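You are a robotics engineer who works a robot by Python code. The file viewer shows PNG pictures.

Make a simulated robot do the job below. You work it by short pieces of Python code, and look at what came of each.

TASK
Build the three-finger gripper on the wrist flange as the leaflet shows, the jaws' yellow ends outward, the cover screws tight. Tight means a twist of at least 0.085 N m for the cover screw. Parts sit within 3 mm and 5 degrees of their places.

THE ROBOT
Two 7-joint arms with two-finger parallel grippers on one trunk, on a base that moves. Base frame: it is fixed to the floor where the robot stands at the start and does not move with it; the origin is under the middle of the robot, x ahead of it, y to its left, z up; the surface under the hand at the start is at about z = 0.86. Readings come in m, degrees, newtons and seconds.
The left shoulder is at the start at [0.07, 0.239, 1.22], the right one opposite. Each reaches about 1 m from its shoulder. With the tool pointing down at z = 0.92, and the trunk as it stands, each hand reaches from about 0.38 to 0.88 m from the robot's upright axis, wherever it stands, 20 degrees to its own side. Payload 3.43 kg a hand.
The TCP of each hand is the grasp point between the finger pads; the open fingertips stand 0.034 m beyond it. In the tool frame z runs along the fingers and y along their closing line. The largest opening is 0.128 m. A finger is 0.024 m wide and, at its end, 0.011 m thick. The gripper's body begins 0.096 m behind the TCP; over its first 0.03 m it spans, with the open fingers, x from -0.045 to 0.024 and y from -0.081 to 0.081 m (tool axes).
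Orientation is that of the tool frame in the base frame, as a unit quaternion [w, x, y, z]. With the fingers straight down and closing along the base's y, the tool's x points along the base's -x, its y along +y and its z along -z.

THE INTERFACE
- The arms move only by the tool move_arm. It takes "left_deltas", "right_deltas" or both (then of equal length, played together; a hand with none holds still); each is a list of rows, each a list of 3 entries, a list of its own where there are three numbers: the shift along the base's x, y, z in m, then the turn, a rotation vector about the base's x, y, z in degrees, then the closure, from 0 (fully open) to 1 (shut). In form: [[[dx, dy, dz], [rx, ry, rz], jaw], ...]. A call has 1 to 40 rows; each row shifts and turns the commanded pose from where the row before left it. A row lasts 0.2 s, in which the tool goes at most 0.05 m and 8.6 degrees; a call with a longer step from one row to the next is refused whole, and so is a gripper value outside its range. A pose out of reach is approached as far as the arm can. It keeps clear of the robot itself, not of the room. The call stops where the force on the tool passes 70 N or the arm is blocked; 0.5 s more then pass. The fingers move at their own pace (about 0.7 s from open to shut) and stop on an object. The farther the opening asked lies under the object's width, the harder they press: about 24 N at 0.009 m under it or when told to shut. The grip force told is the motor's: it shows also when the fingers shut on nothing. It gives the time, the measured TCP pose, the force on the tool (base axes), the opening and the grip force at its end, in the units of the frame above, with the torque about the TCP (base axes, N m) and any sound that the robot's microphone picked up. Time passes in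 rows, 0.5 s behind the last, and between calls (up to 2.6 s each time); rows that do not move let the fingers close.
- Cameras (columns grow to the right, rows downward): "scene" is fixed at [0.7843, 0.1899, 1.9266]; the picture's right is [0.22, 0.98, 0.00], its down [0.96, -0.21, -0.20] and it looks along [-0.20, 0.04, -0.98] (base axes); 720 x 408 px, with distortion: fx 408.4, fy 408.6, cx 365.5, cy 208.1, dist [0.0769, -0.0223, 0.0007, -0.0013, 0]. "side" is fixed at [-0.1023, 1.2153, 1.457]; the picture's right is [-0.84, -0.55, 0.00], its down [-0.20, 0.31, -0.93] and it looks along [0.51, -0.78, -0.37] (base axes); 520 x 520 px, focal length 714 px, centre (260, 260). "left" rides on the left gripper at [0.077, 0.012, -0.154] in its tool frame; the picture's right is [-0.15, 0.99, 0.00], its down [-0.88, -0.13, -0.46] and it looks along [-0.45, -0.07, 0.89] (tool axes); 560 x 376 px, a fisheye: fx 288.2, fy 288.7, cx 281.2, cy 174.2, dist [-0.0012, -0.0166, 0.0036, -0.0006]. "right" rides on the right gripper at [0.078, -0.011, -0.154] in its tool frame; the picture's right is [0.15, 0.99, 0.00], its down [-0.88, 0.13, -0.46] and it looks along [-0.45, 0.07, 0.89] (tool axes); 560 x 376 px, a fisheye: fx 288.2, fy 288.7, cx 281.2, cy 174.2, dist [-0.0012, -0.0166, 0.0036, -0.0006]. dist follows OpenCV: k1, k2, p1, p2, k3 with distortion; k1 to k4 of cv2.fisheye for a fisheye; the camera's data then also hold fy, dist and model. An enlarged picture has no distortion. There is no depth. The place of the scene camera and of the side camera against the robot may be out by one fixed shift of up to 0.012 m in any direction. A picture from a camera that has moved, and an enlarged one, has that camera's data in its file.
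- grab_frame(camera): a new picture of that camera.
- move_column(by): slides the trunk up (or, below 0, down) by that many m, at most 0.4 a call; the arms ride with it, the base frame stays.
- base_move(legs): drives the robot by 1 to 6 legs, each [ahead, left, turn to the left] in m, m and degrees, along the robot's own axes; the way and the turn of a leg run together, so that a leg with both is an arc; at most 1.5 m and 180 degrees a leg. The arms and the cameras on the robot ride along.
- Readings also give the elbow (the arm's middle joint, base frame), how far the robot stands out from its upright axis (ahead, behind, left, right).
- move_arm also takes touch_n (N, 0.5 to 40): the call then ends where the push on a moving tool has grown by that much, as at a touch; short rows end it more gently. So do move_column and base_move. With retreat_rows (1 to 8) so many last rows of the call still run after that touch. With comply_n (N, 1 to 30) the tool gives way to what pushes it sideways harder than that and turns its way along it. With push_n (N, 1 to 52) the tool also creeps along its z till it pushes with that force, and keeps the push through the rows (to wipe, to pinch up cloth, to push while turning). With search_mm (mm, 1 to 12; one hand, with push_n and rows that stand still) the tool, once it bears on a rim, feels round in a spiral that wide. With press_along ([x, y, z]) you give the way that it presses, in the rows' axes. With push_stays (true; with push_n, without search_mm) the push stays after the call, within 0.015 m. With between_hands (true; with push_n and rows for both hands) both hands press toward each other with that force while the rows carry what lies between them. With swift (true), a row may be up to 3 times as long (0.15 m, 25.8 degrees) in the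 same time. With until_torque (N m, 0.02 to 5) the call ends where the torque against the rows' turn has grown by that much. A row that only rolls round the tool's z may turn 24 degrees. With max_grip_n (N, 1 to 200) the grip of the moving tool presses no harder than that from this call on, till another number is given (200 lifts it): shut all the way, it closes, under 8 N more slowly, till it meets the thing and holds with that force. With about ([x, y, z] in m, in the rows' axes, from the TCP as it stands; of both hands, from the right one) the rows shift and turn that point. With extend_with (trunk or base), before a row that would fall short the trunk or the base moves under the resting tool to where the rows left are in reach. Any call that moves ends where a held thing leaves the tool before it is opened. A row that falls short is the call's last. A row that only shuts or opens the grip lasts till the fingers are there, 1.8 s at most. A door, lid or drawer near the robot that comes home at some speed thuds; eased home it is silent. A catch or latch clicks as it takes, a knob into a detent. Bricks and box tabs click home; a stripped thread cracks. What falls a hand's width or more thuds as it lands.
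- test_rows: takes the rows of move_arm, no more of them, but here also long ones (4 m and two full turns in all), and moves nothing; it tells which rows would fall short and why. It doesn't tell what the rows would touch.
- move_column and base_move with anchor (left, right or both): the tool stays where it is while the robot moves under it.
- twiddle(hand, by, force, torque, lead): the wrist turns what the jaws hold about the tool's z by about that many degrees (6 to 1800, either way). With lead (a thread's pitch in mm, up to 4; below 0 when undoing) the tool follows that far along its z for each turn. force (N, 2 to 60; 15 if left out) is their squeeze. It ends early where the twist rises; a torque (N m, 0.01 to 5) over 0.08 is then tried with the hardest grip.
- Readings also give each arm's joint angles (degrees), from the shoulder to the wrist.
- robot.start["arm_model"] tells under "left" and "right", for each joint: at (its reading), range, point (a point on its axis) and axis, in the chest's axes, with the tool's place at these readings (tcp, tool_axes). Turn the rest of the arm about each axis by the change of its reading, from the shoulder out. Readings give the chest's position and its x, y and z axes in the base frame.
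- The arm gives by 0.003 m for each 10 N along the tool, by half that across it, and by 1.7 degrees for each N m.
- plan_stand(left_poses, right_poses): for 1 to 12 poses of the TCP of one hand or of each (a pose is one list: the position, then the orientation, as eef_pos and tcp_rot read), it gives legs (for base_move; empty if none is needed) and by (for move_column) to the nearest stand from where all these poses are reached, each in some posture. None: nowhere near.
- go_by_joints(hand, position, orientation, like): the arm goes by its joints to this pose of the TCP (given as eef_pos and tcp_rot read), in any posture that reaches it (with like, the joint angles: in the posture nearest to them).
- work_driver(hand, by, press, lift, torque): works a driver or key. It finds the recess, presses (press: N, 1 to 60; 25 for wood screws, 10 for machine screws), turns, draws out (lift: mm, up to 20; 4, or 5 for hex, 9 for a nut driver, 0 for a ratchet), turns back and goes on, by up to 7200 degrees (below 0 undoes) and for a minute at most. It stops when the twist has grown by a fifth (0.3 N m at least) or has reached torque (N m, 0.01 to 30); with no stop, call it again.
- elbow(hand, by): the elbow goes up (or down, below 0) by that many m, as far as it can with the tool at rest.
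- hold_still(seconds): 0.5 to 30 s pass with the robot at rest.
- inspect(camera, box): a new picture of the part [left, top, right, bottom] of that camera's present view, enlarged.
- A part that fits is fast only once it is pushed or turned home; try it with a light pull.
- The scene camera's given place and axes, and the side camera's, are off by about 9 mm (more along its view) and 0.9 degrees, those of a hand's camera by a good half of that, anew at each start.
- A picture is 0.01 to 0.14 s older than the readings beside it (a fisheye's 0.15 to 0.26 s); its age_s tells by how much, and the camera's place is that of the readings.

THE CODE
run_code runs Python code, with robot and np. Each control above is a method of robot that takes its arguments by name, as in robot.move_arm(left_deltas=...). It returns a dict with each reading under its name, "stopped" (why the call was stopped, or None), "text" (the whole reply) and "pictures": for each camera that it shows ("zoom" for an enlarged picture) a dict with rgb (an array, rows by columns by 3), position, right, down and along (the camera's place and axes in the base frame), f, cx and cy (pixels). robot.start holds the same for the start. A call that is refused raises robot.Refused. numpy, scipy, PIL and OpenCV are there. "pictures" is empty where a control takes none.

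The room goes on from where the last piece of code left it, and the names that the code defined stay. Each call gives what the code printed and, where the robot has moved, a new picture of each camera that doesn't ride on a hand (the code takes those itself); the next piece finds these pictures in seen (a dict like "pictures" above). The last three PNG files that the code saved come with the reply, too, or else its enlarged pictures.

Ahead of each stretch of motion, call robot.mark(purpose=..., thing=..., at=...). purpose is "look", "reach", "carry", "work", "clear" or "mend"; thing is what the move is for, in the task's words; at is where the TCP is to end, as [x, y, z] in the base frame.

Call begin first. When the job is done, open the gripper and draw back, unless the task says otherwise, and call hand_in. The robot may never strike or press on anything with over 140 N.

Request:
begin()

```text
The code runs in /workdir/runs/start0.
time: 0.0
left_eef_pos: [0.4598, 0.3535, 1.1762]
left_tcp_rot: [0.0, -0.001, 1.0, 0.001]
left_wrist_force: [0.6, 0.0, 0.1]
left_wrist_torque: [0.01, 0.03, -0.04]
left_opening: 0.128
left_grasp_force: 0.0
left_joint angles: [-19.5, 130.5, 28.8, 119.9, 125.1, -74.8, 42.4]
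left_elbow: [0.1938, 0.5553, 1.4832]
right_eef_pos: [0.5203, -0.0446, 1.2192]
right_tcp_rot: [-0.001, 0.0, 1.0, 0.0]
right_wrist_force: [0.6, 1.0, 0.8]
right_wrist_torque: [-0.02, -0.01, 0.01]
right_opening: 0.128
right_grasp_force: 0.1
right_joint angles: [100.0, 18.3, -64.9, 101.3, -73.9, 115.1, -91.3]
right_elbow: [0.4765, -0.3467, 1.3068]
trunk travel left (down, up): [-0.7, 0.24]
robot x, y, heading: [-0.0, 0.0001, 0.1]
stands out: [0.581, 0.299, 0.645, 0.418]
chest position: [0.0036, 0.001, 1.2193]
chest axes: [[1.0, 0.0, -0.0036], [0.0, 1.0, -0.0012], [0.0036, 0.0012, 1.0]]
at 0 s; pictures: scene, side
```

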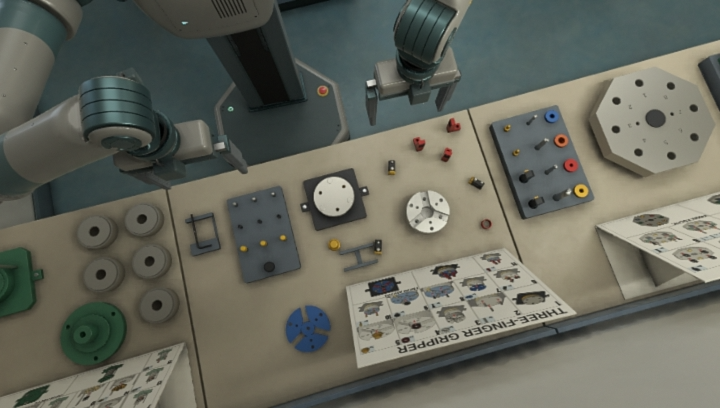

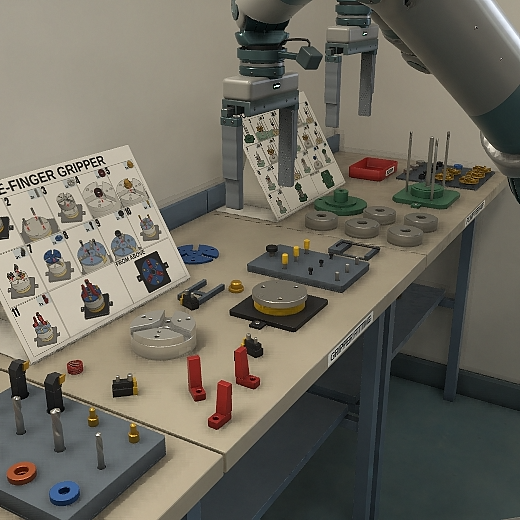

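```python
from PIL import Image
import cv2
print(robot.start.keys())
def save(p,name,s=1):
    im=Image.fromarray(p['rgb'] if isinstance(p,dict) else p)
    if s!=1: im=im.resize((int(im.width*s),int(im.height*s)),Image.LANCZOS)
    im.save(name)
r=robot.inspect(camera='scene',box=[340,235,590,375])
print(r['text']); z=r['pictures']['zoom']; print({k:(v if k!='rgb' else v.shape) for k,v in z.items()})
save(np.ascontiguousarray(z['rgb'][::-1,::-1]),'a.png')
r=robot.inspect(camera='side',box=[0,140,200,370])
save(r['pictures']['zoom'],'b.png')
r=robot.inspect(camera='scene',box=[180,100,510,360])
save(r['pictures']['zoom'],'c.png')
```

```text
dict_keys(['stopped', 'text', 'time', 'left_eef_pos', 'left_tcp_rot', 'left_wrist_force', 'left_wrist_torque', 'left_opening', 'left_grasp_force', 'left_joint angles', 'left_elbow', 'right_eef_pos', 'right_tcp_rot', 'right_wrist_force', 'right_wrist_torque', 'right_opening', 'right_grasp_force', 'right_joint angles', 'right_elbow', 'trunk travel left (down, up)', 'robot x, y, heading', 'stands out', 'chest position', 'chest axes', 'pictures', 'arm_model'])
2.93 times; it has an f, cx and cy of its own
{'position': array([0.7843, 0.1899, 1.9266]), 'right': array([0.2193, 0.9757, 0.    ]), 'down': array([ 0.9557, -0.2148, -0.2014]), 'along': array([-0.1965,  0.0442, -0.9795]), 'f': 1196.1, 'cx': 74.4, 'cy': -74.1, 'age_s': 0.045, 'rgb': (411, 720, 3)}
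at 0 s; pictures: a.png, b.png, c.png
```

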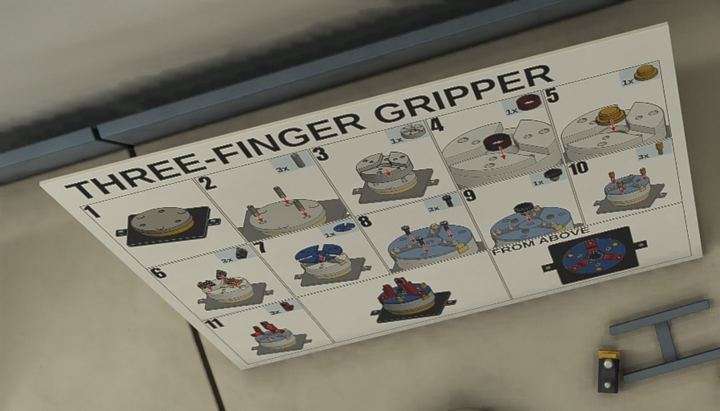

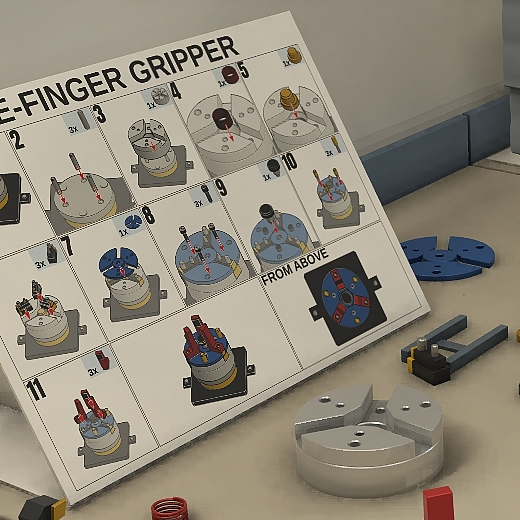

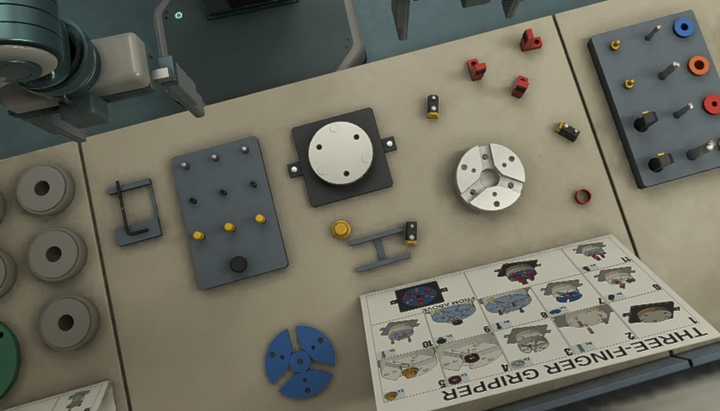

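```python
def zoom(cam,box,name=None,s=1,flip=False):
    r=robot.inspect(camera=cam,box=[int(b) for b in box]); z=r['pictures']['zoom']
    if name:
        a=z['rgb']
        if flip: a=np.ascontiguousarray(a[::-1,::-1])
        save(a,name,s)
    return z
zoom('side',[0,170,90,260],'a.png',2)
zoom('side',[60,150,150,240],'b.png',2)
zoom('side',[0,230,90,320],'c.png',2)
```

```text
at 0 s; pictures: a.png, b.png, c.png
```

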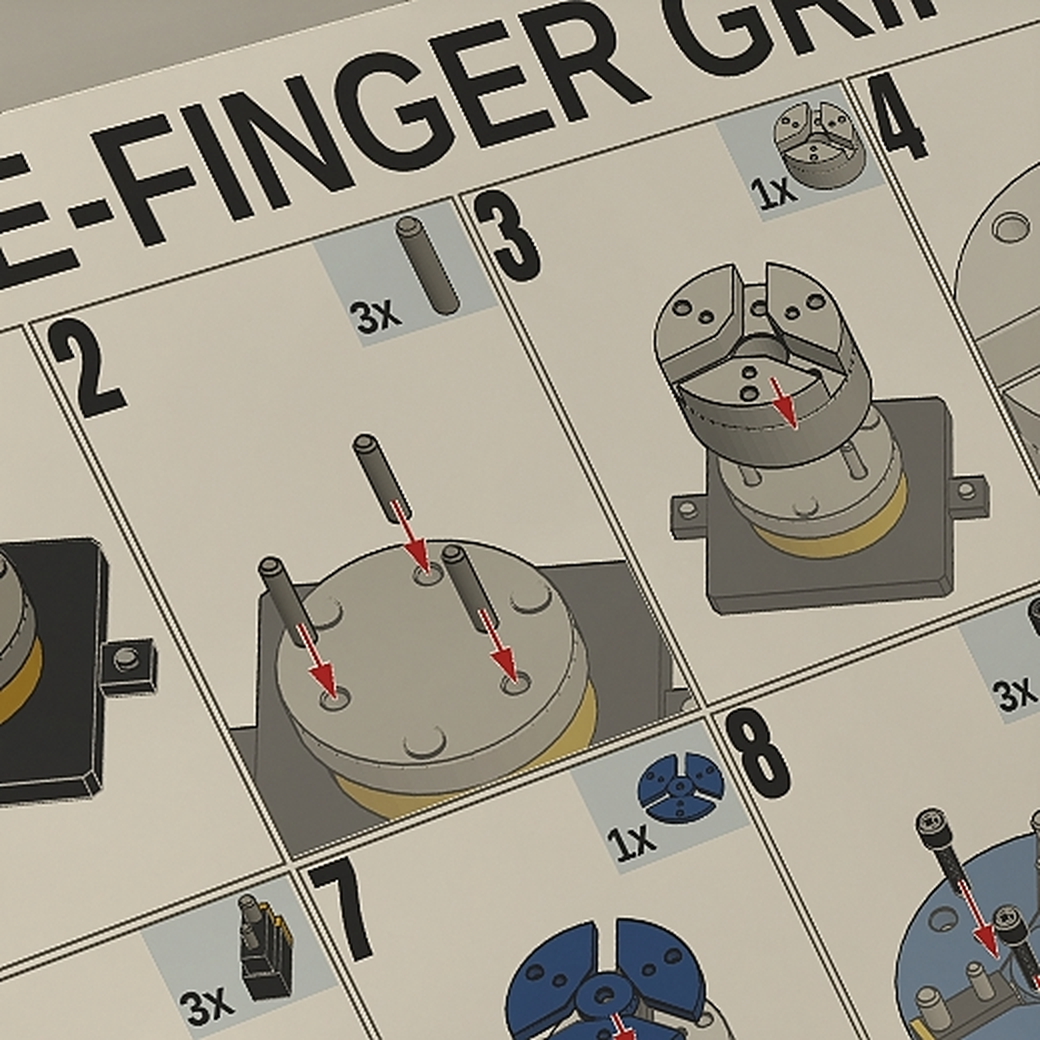

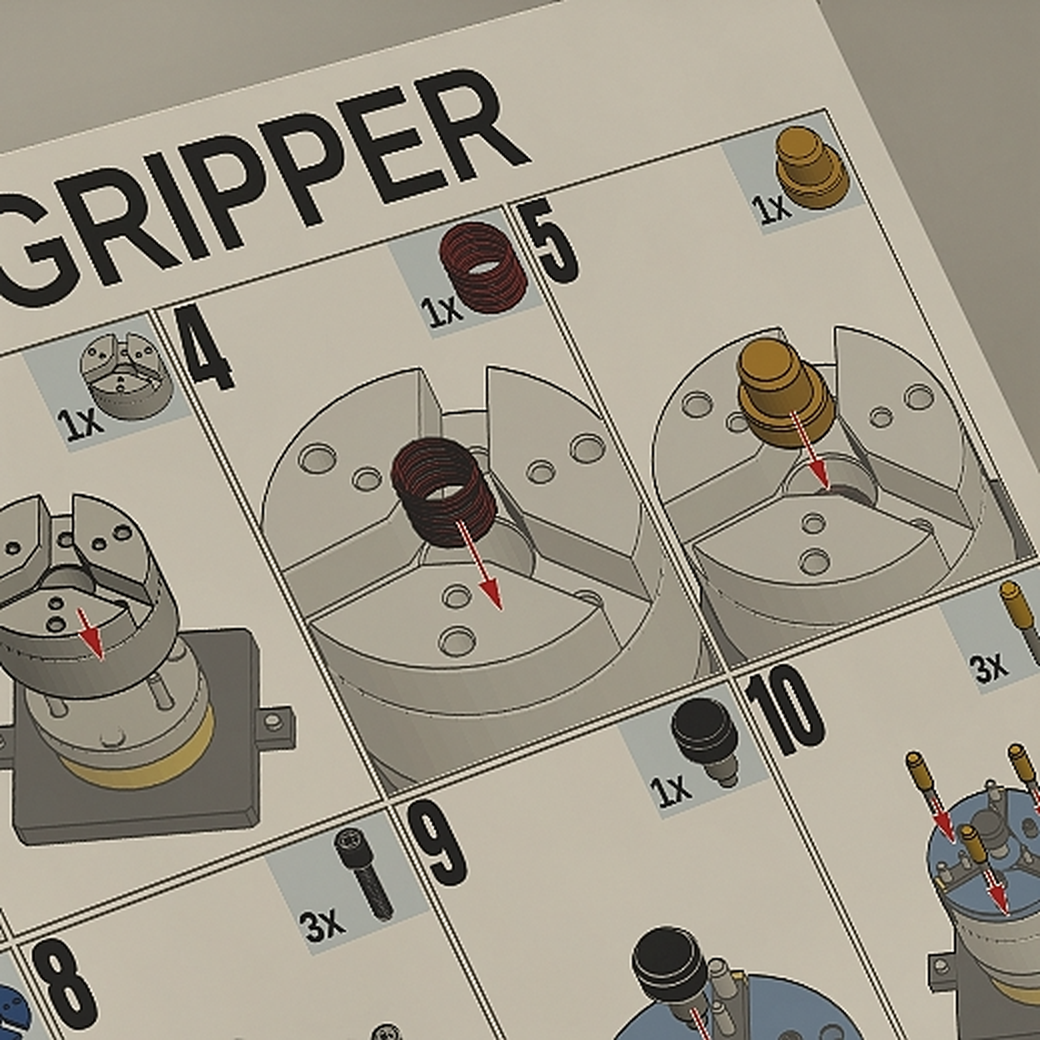

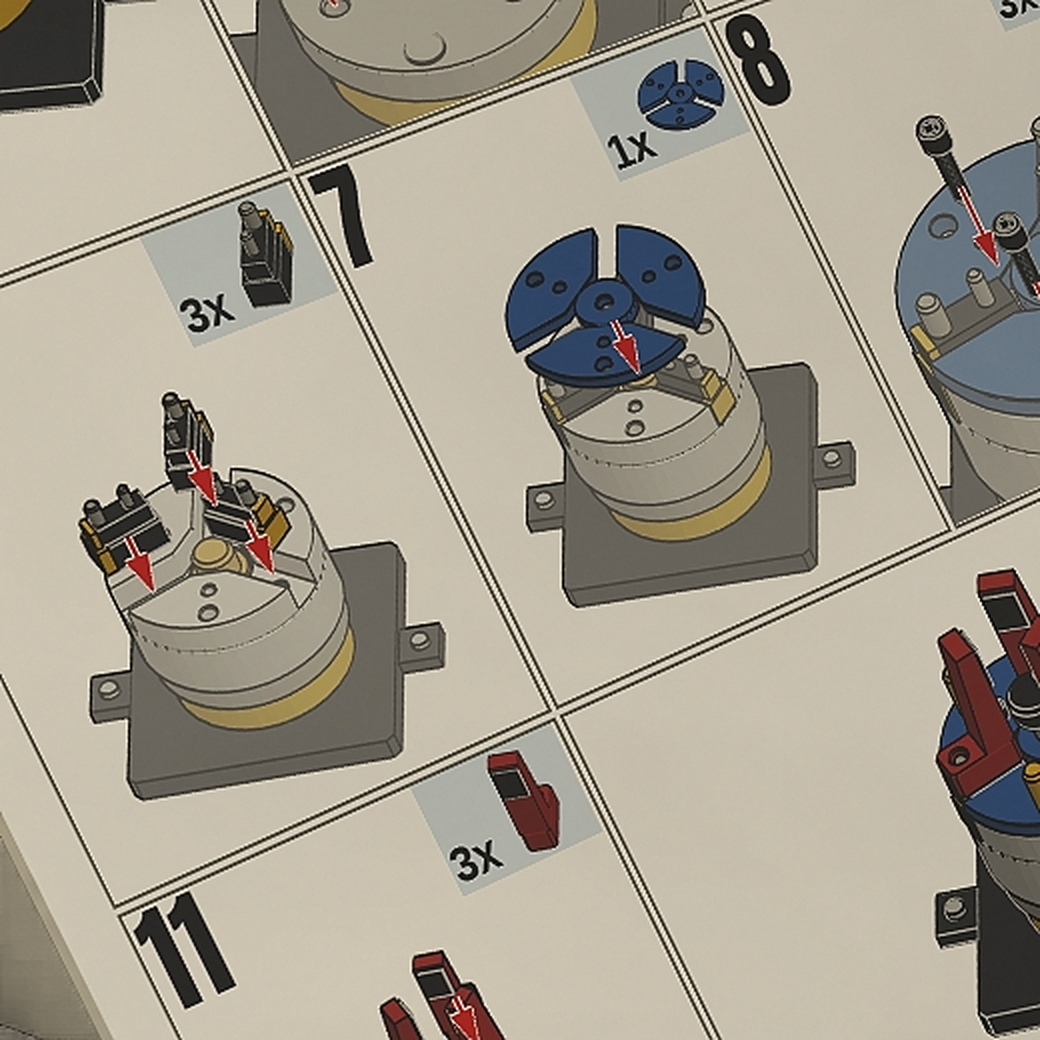

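```python
zoom('side',[70,195,160,285],'a.png',2)
zoom('side',[100,235,190,325],'b.png',2)
zoom('side',[20,270,120,370],'c.png',2)
```

```text
at 0 s; pictures: a.png, b.png, c.png
```

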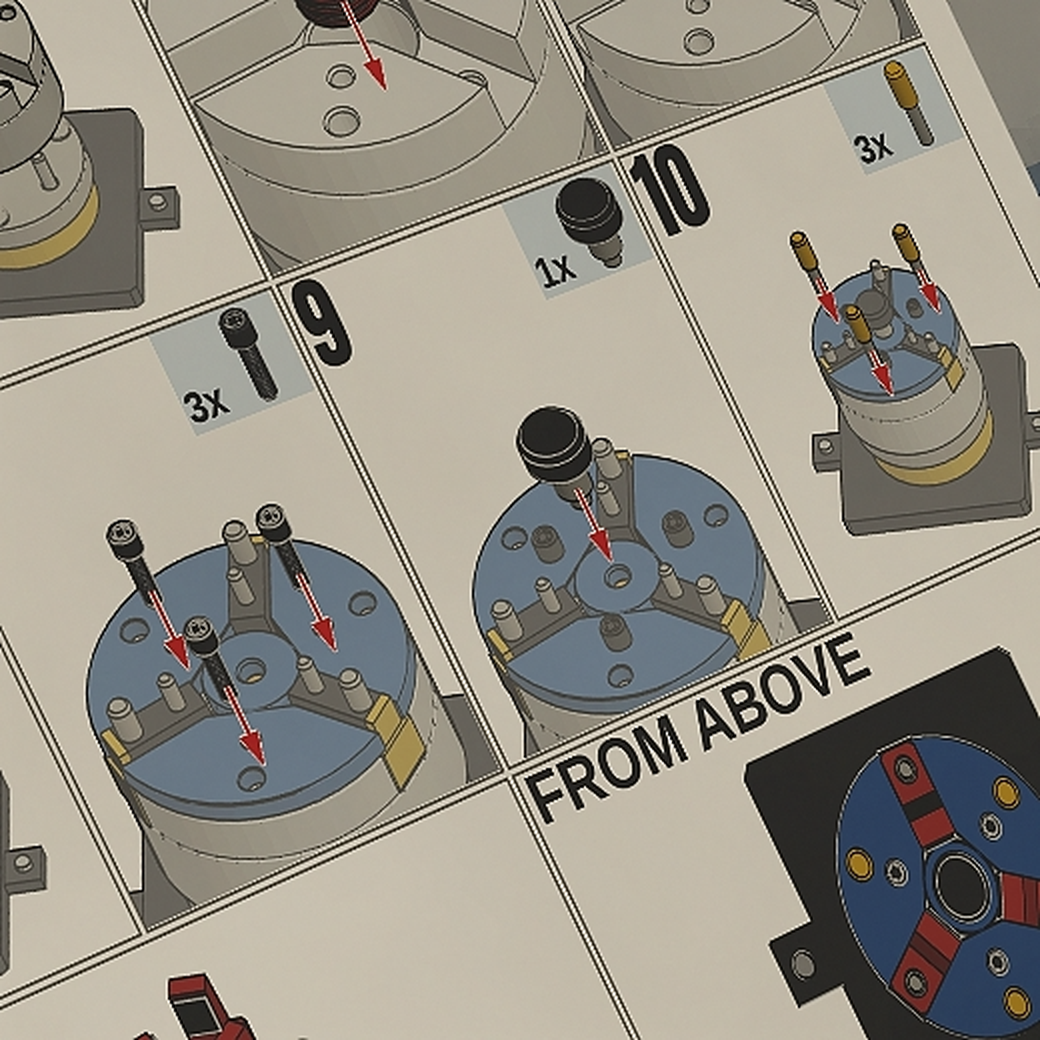

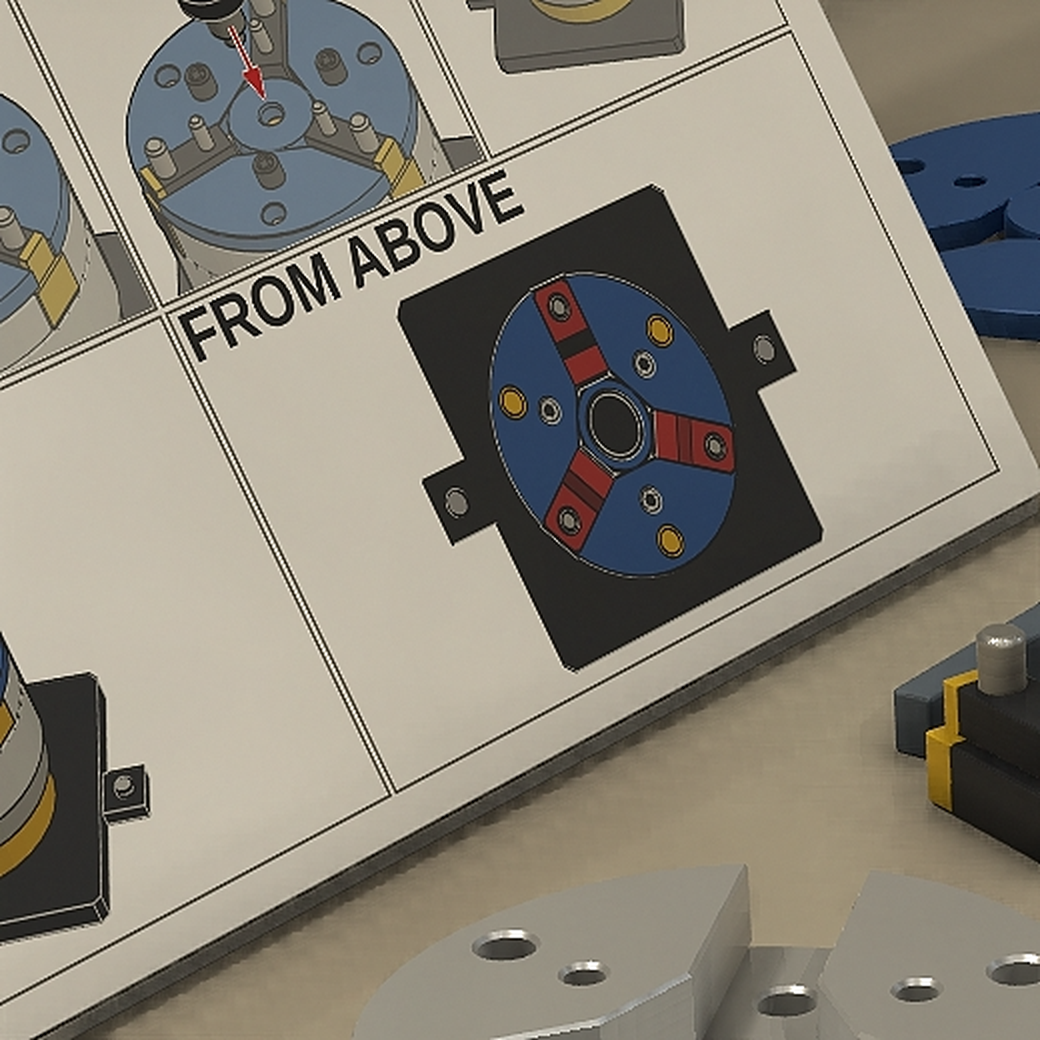

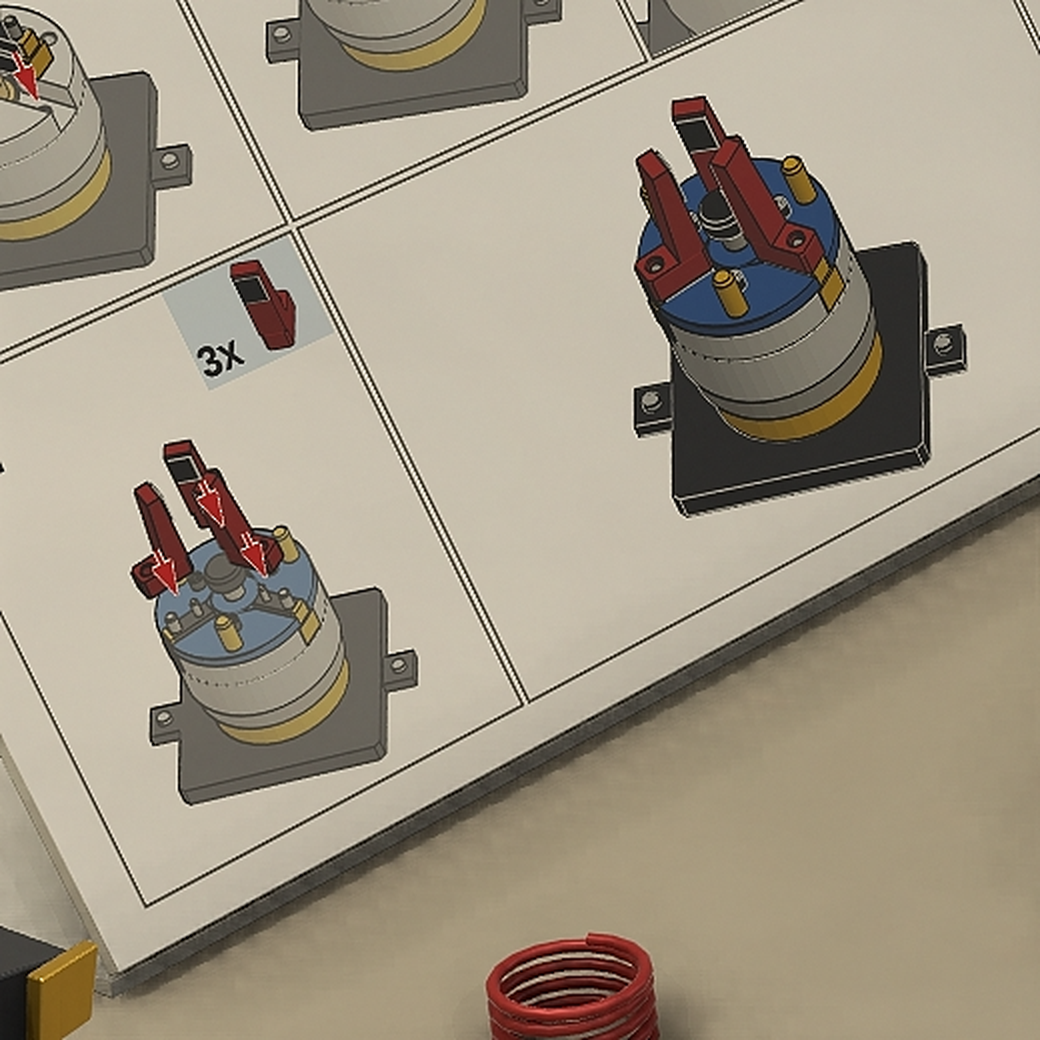

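```python
zoom('scene',[440,275,560,345],'a.png',2,True)
zoom('scene',[345,290,465,360],'b.png',2,True)
zoom('scene',[350,255,470,325],'c.png',2,True)
```

```text
at 0 s; pictures: a.png, b.png, c.png
```

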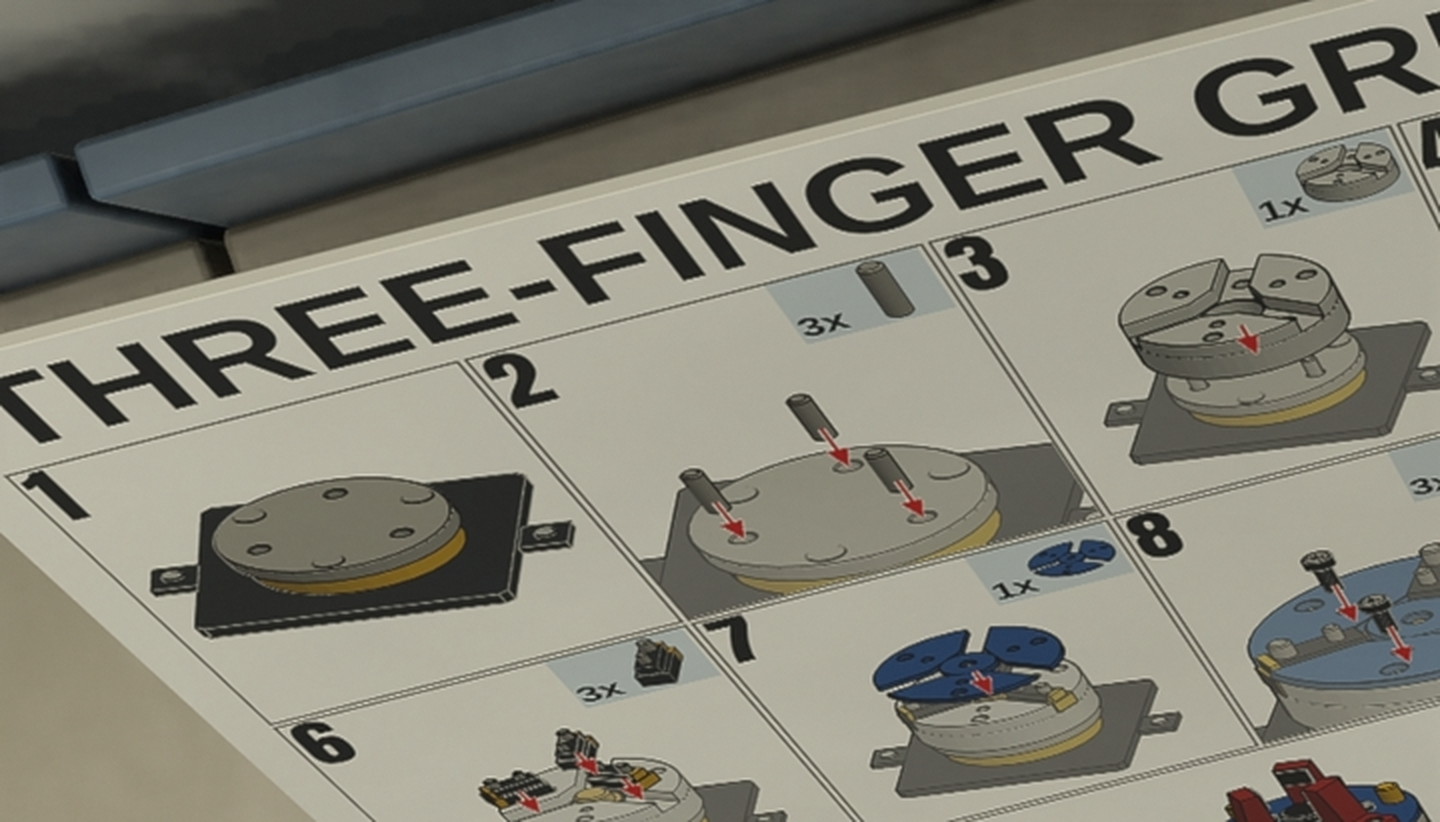

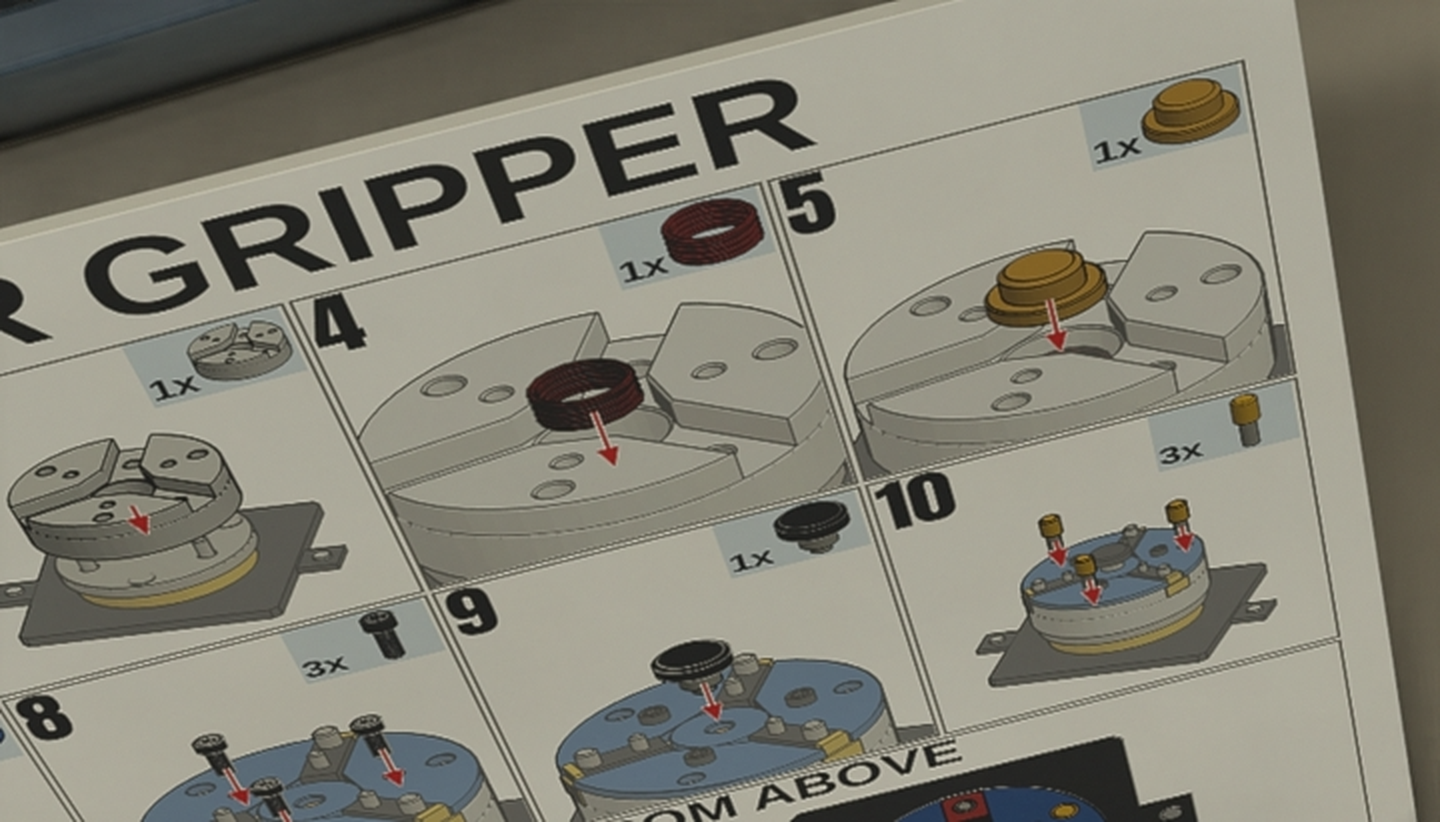

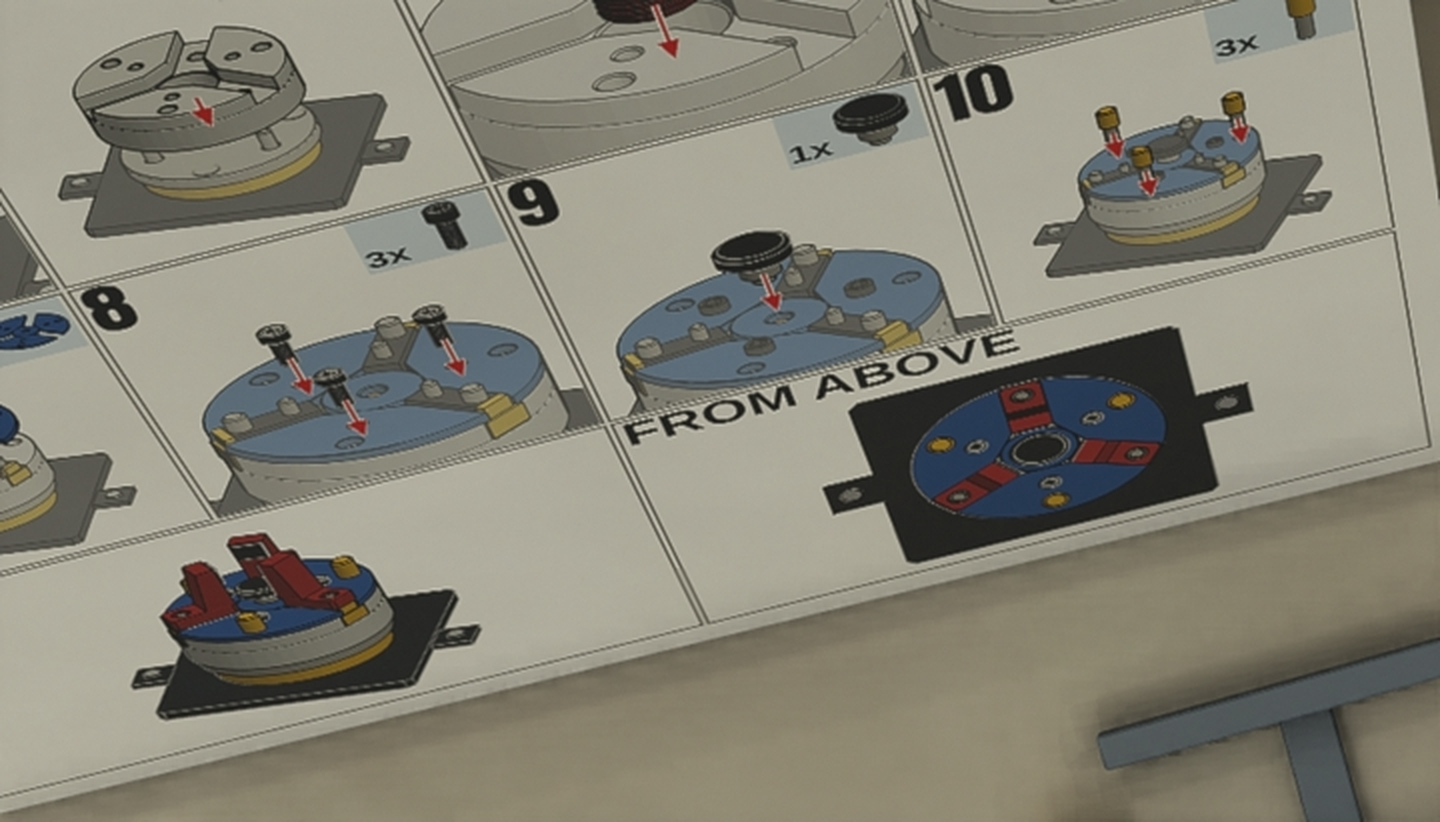

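```python
Z={}
Z['s_rack']=zoom('scene',[180,190,310,290],'a.png',2)
Z['s_fl']=zoom('scene',[290,165,410,275],'b.png',2)
Z['s_body']=zoom('scene',[380,110,500,240],'c.png',2)
```

```text
at 0 s; pictures: a.png, b.png, c.png
```

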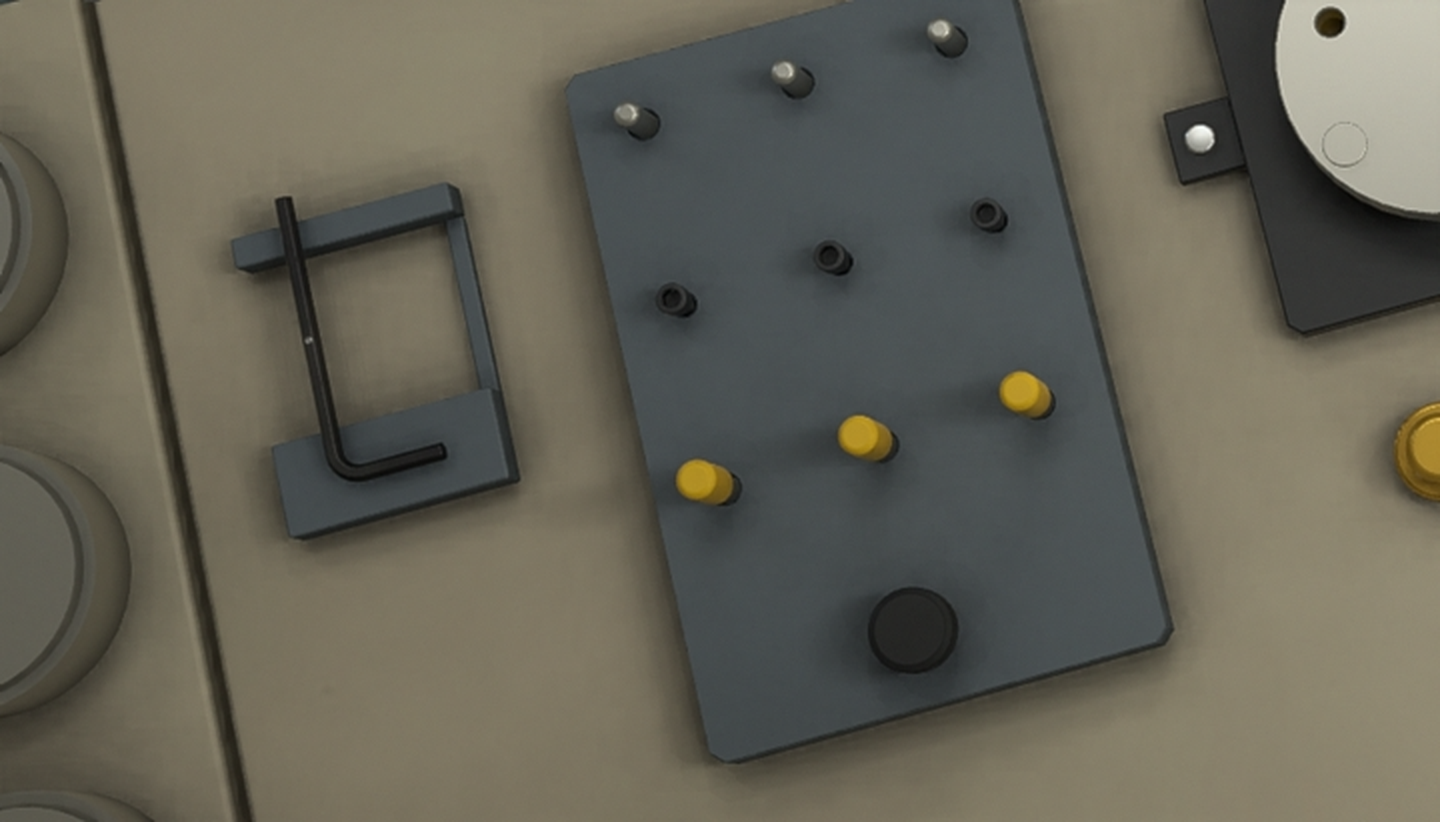

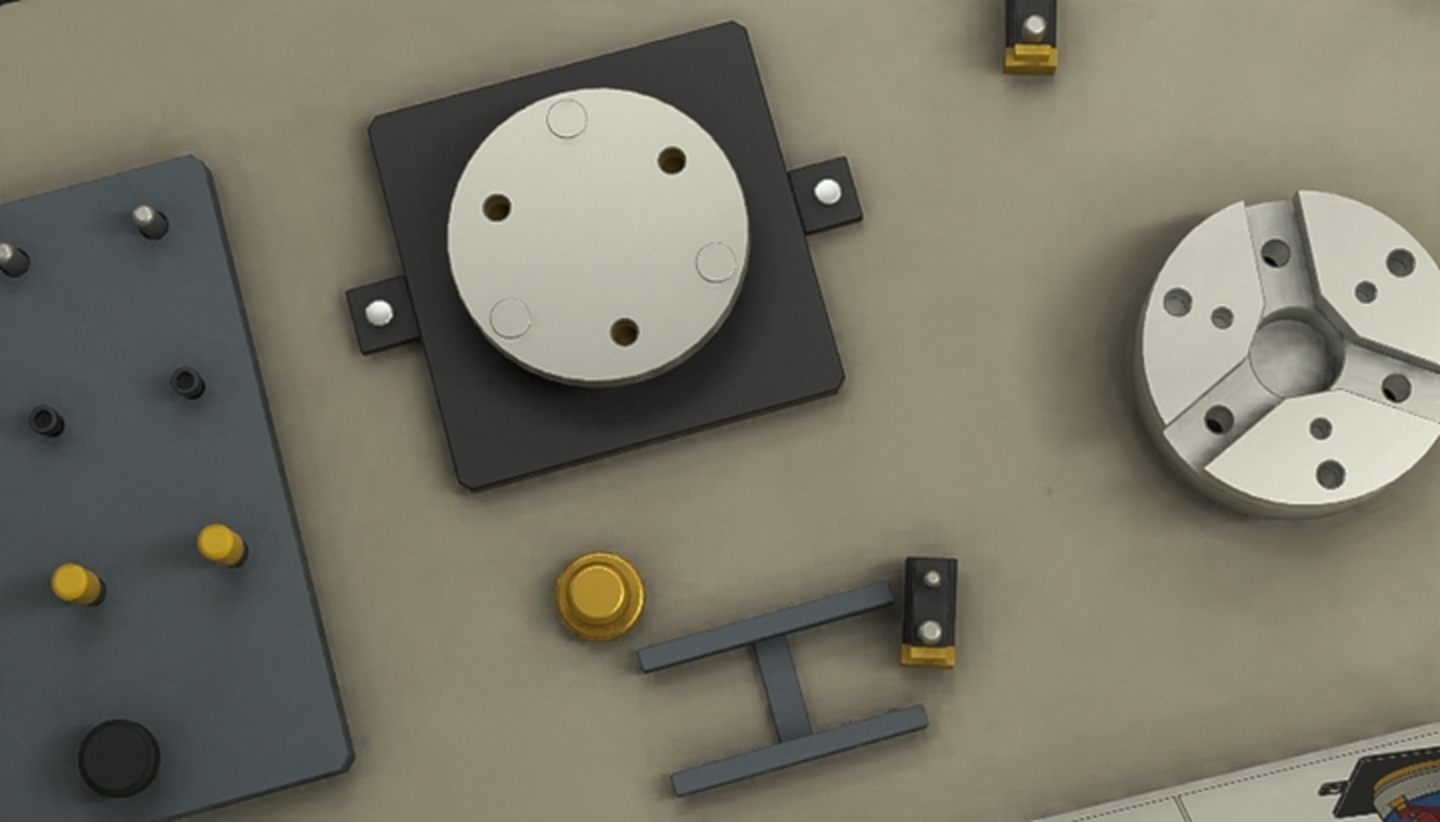

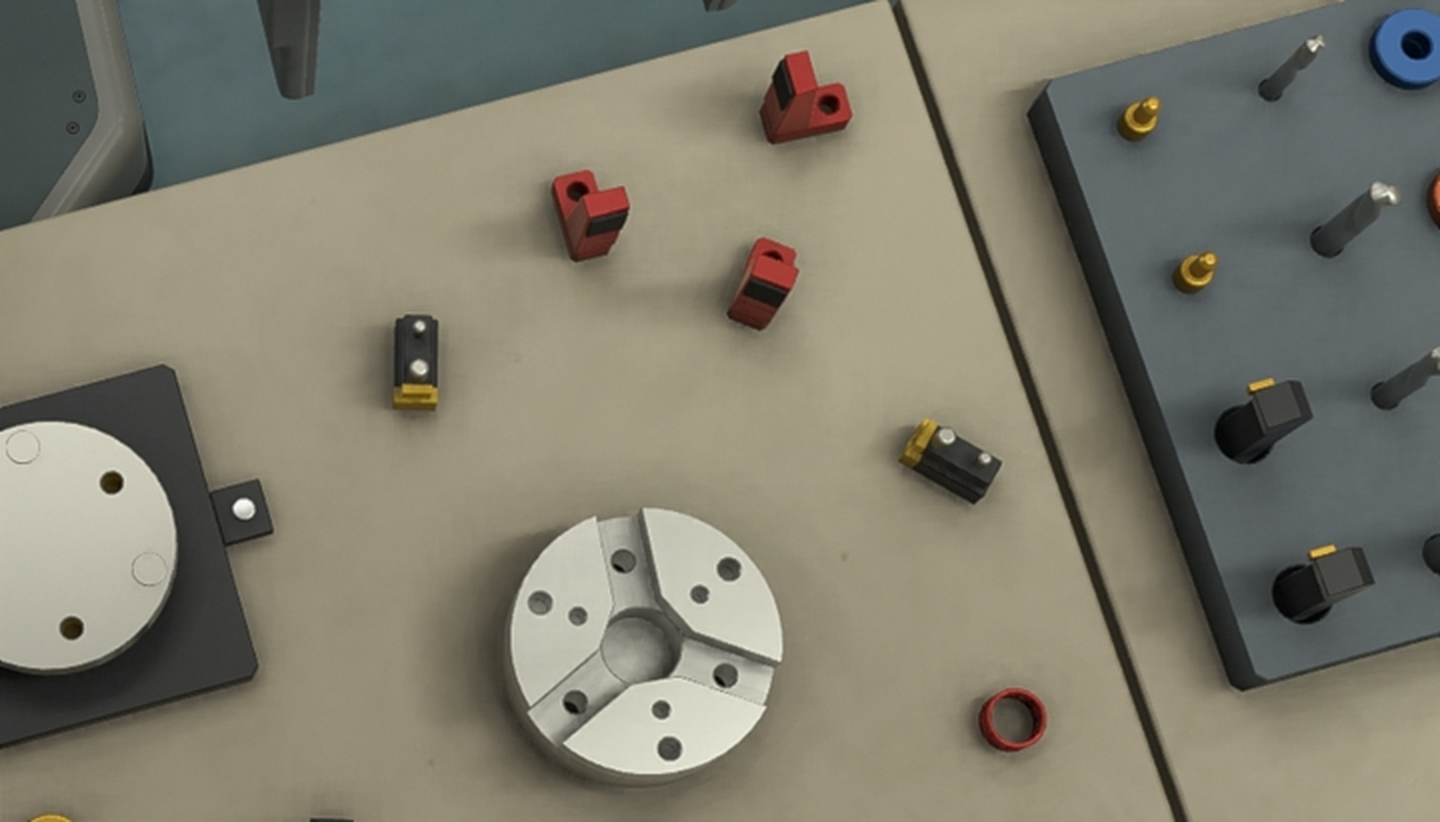

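```python
Z['d_rack']=zoom('side',[245,200,385,320],'a.png',2)
Z['d_fl']=zoom('side',[170,230,330,370],'b.png',2)
Z['d_body']=zoom('side',[100,290,280,440],'c.png',2)
```

```text
at 0 s; pictures: a.png, b.png, c.png
```

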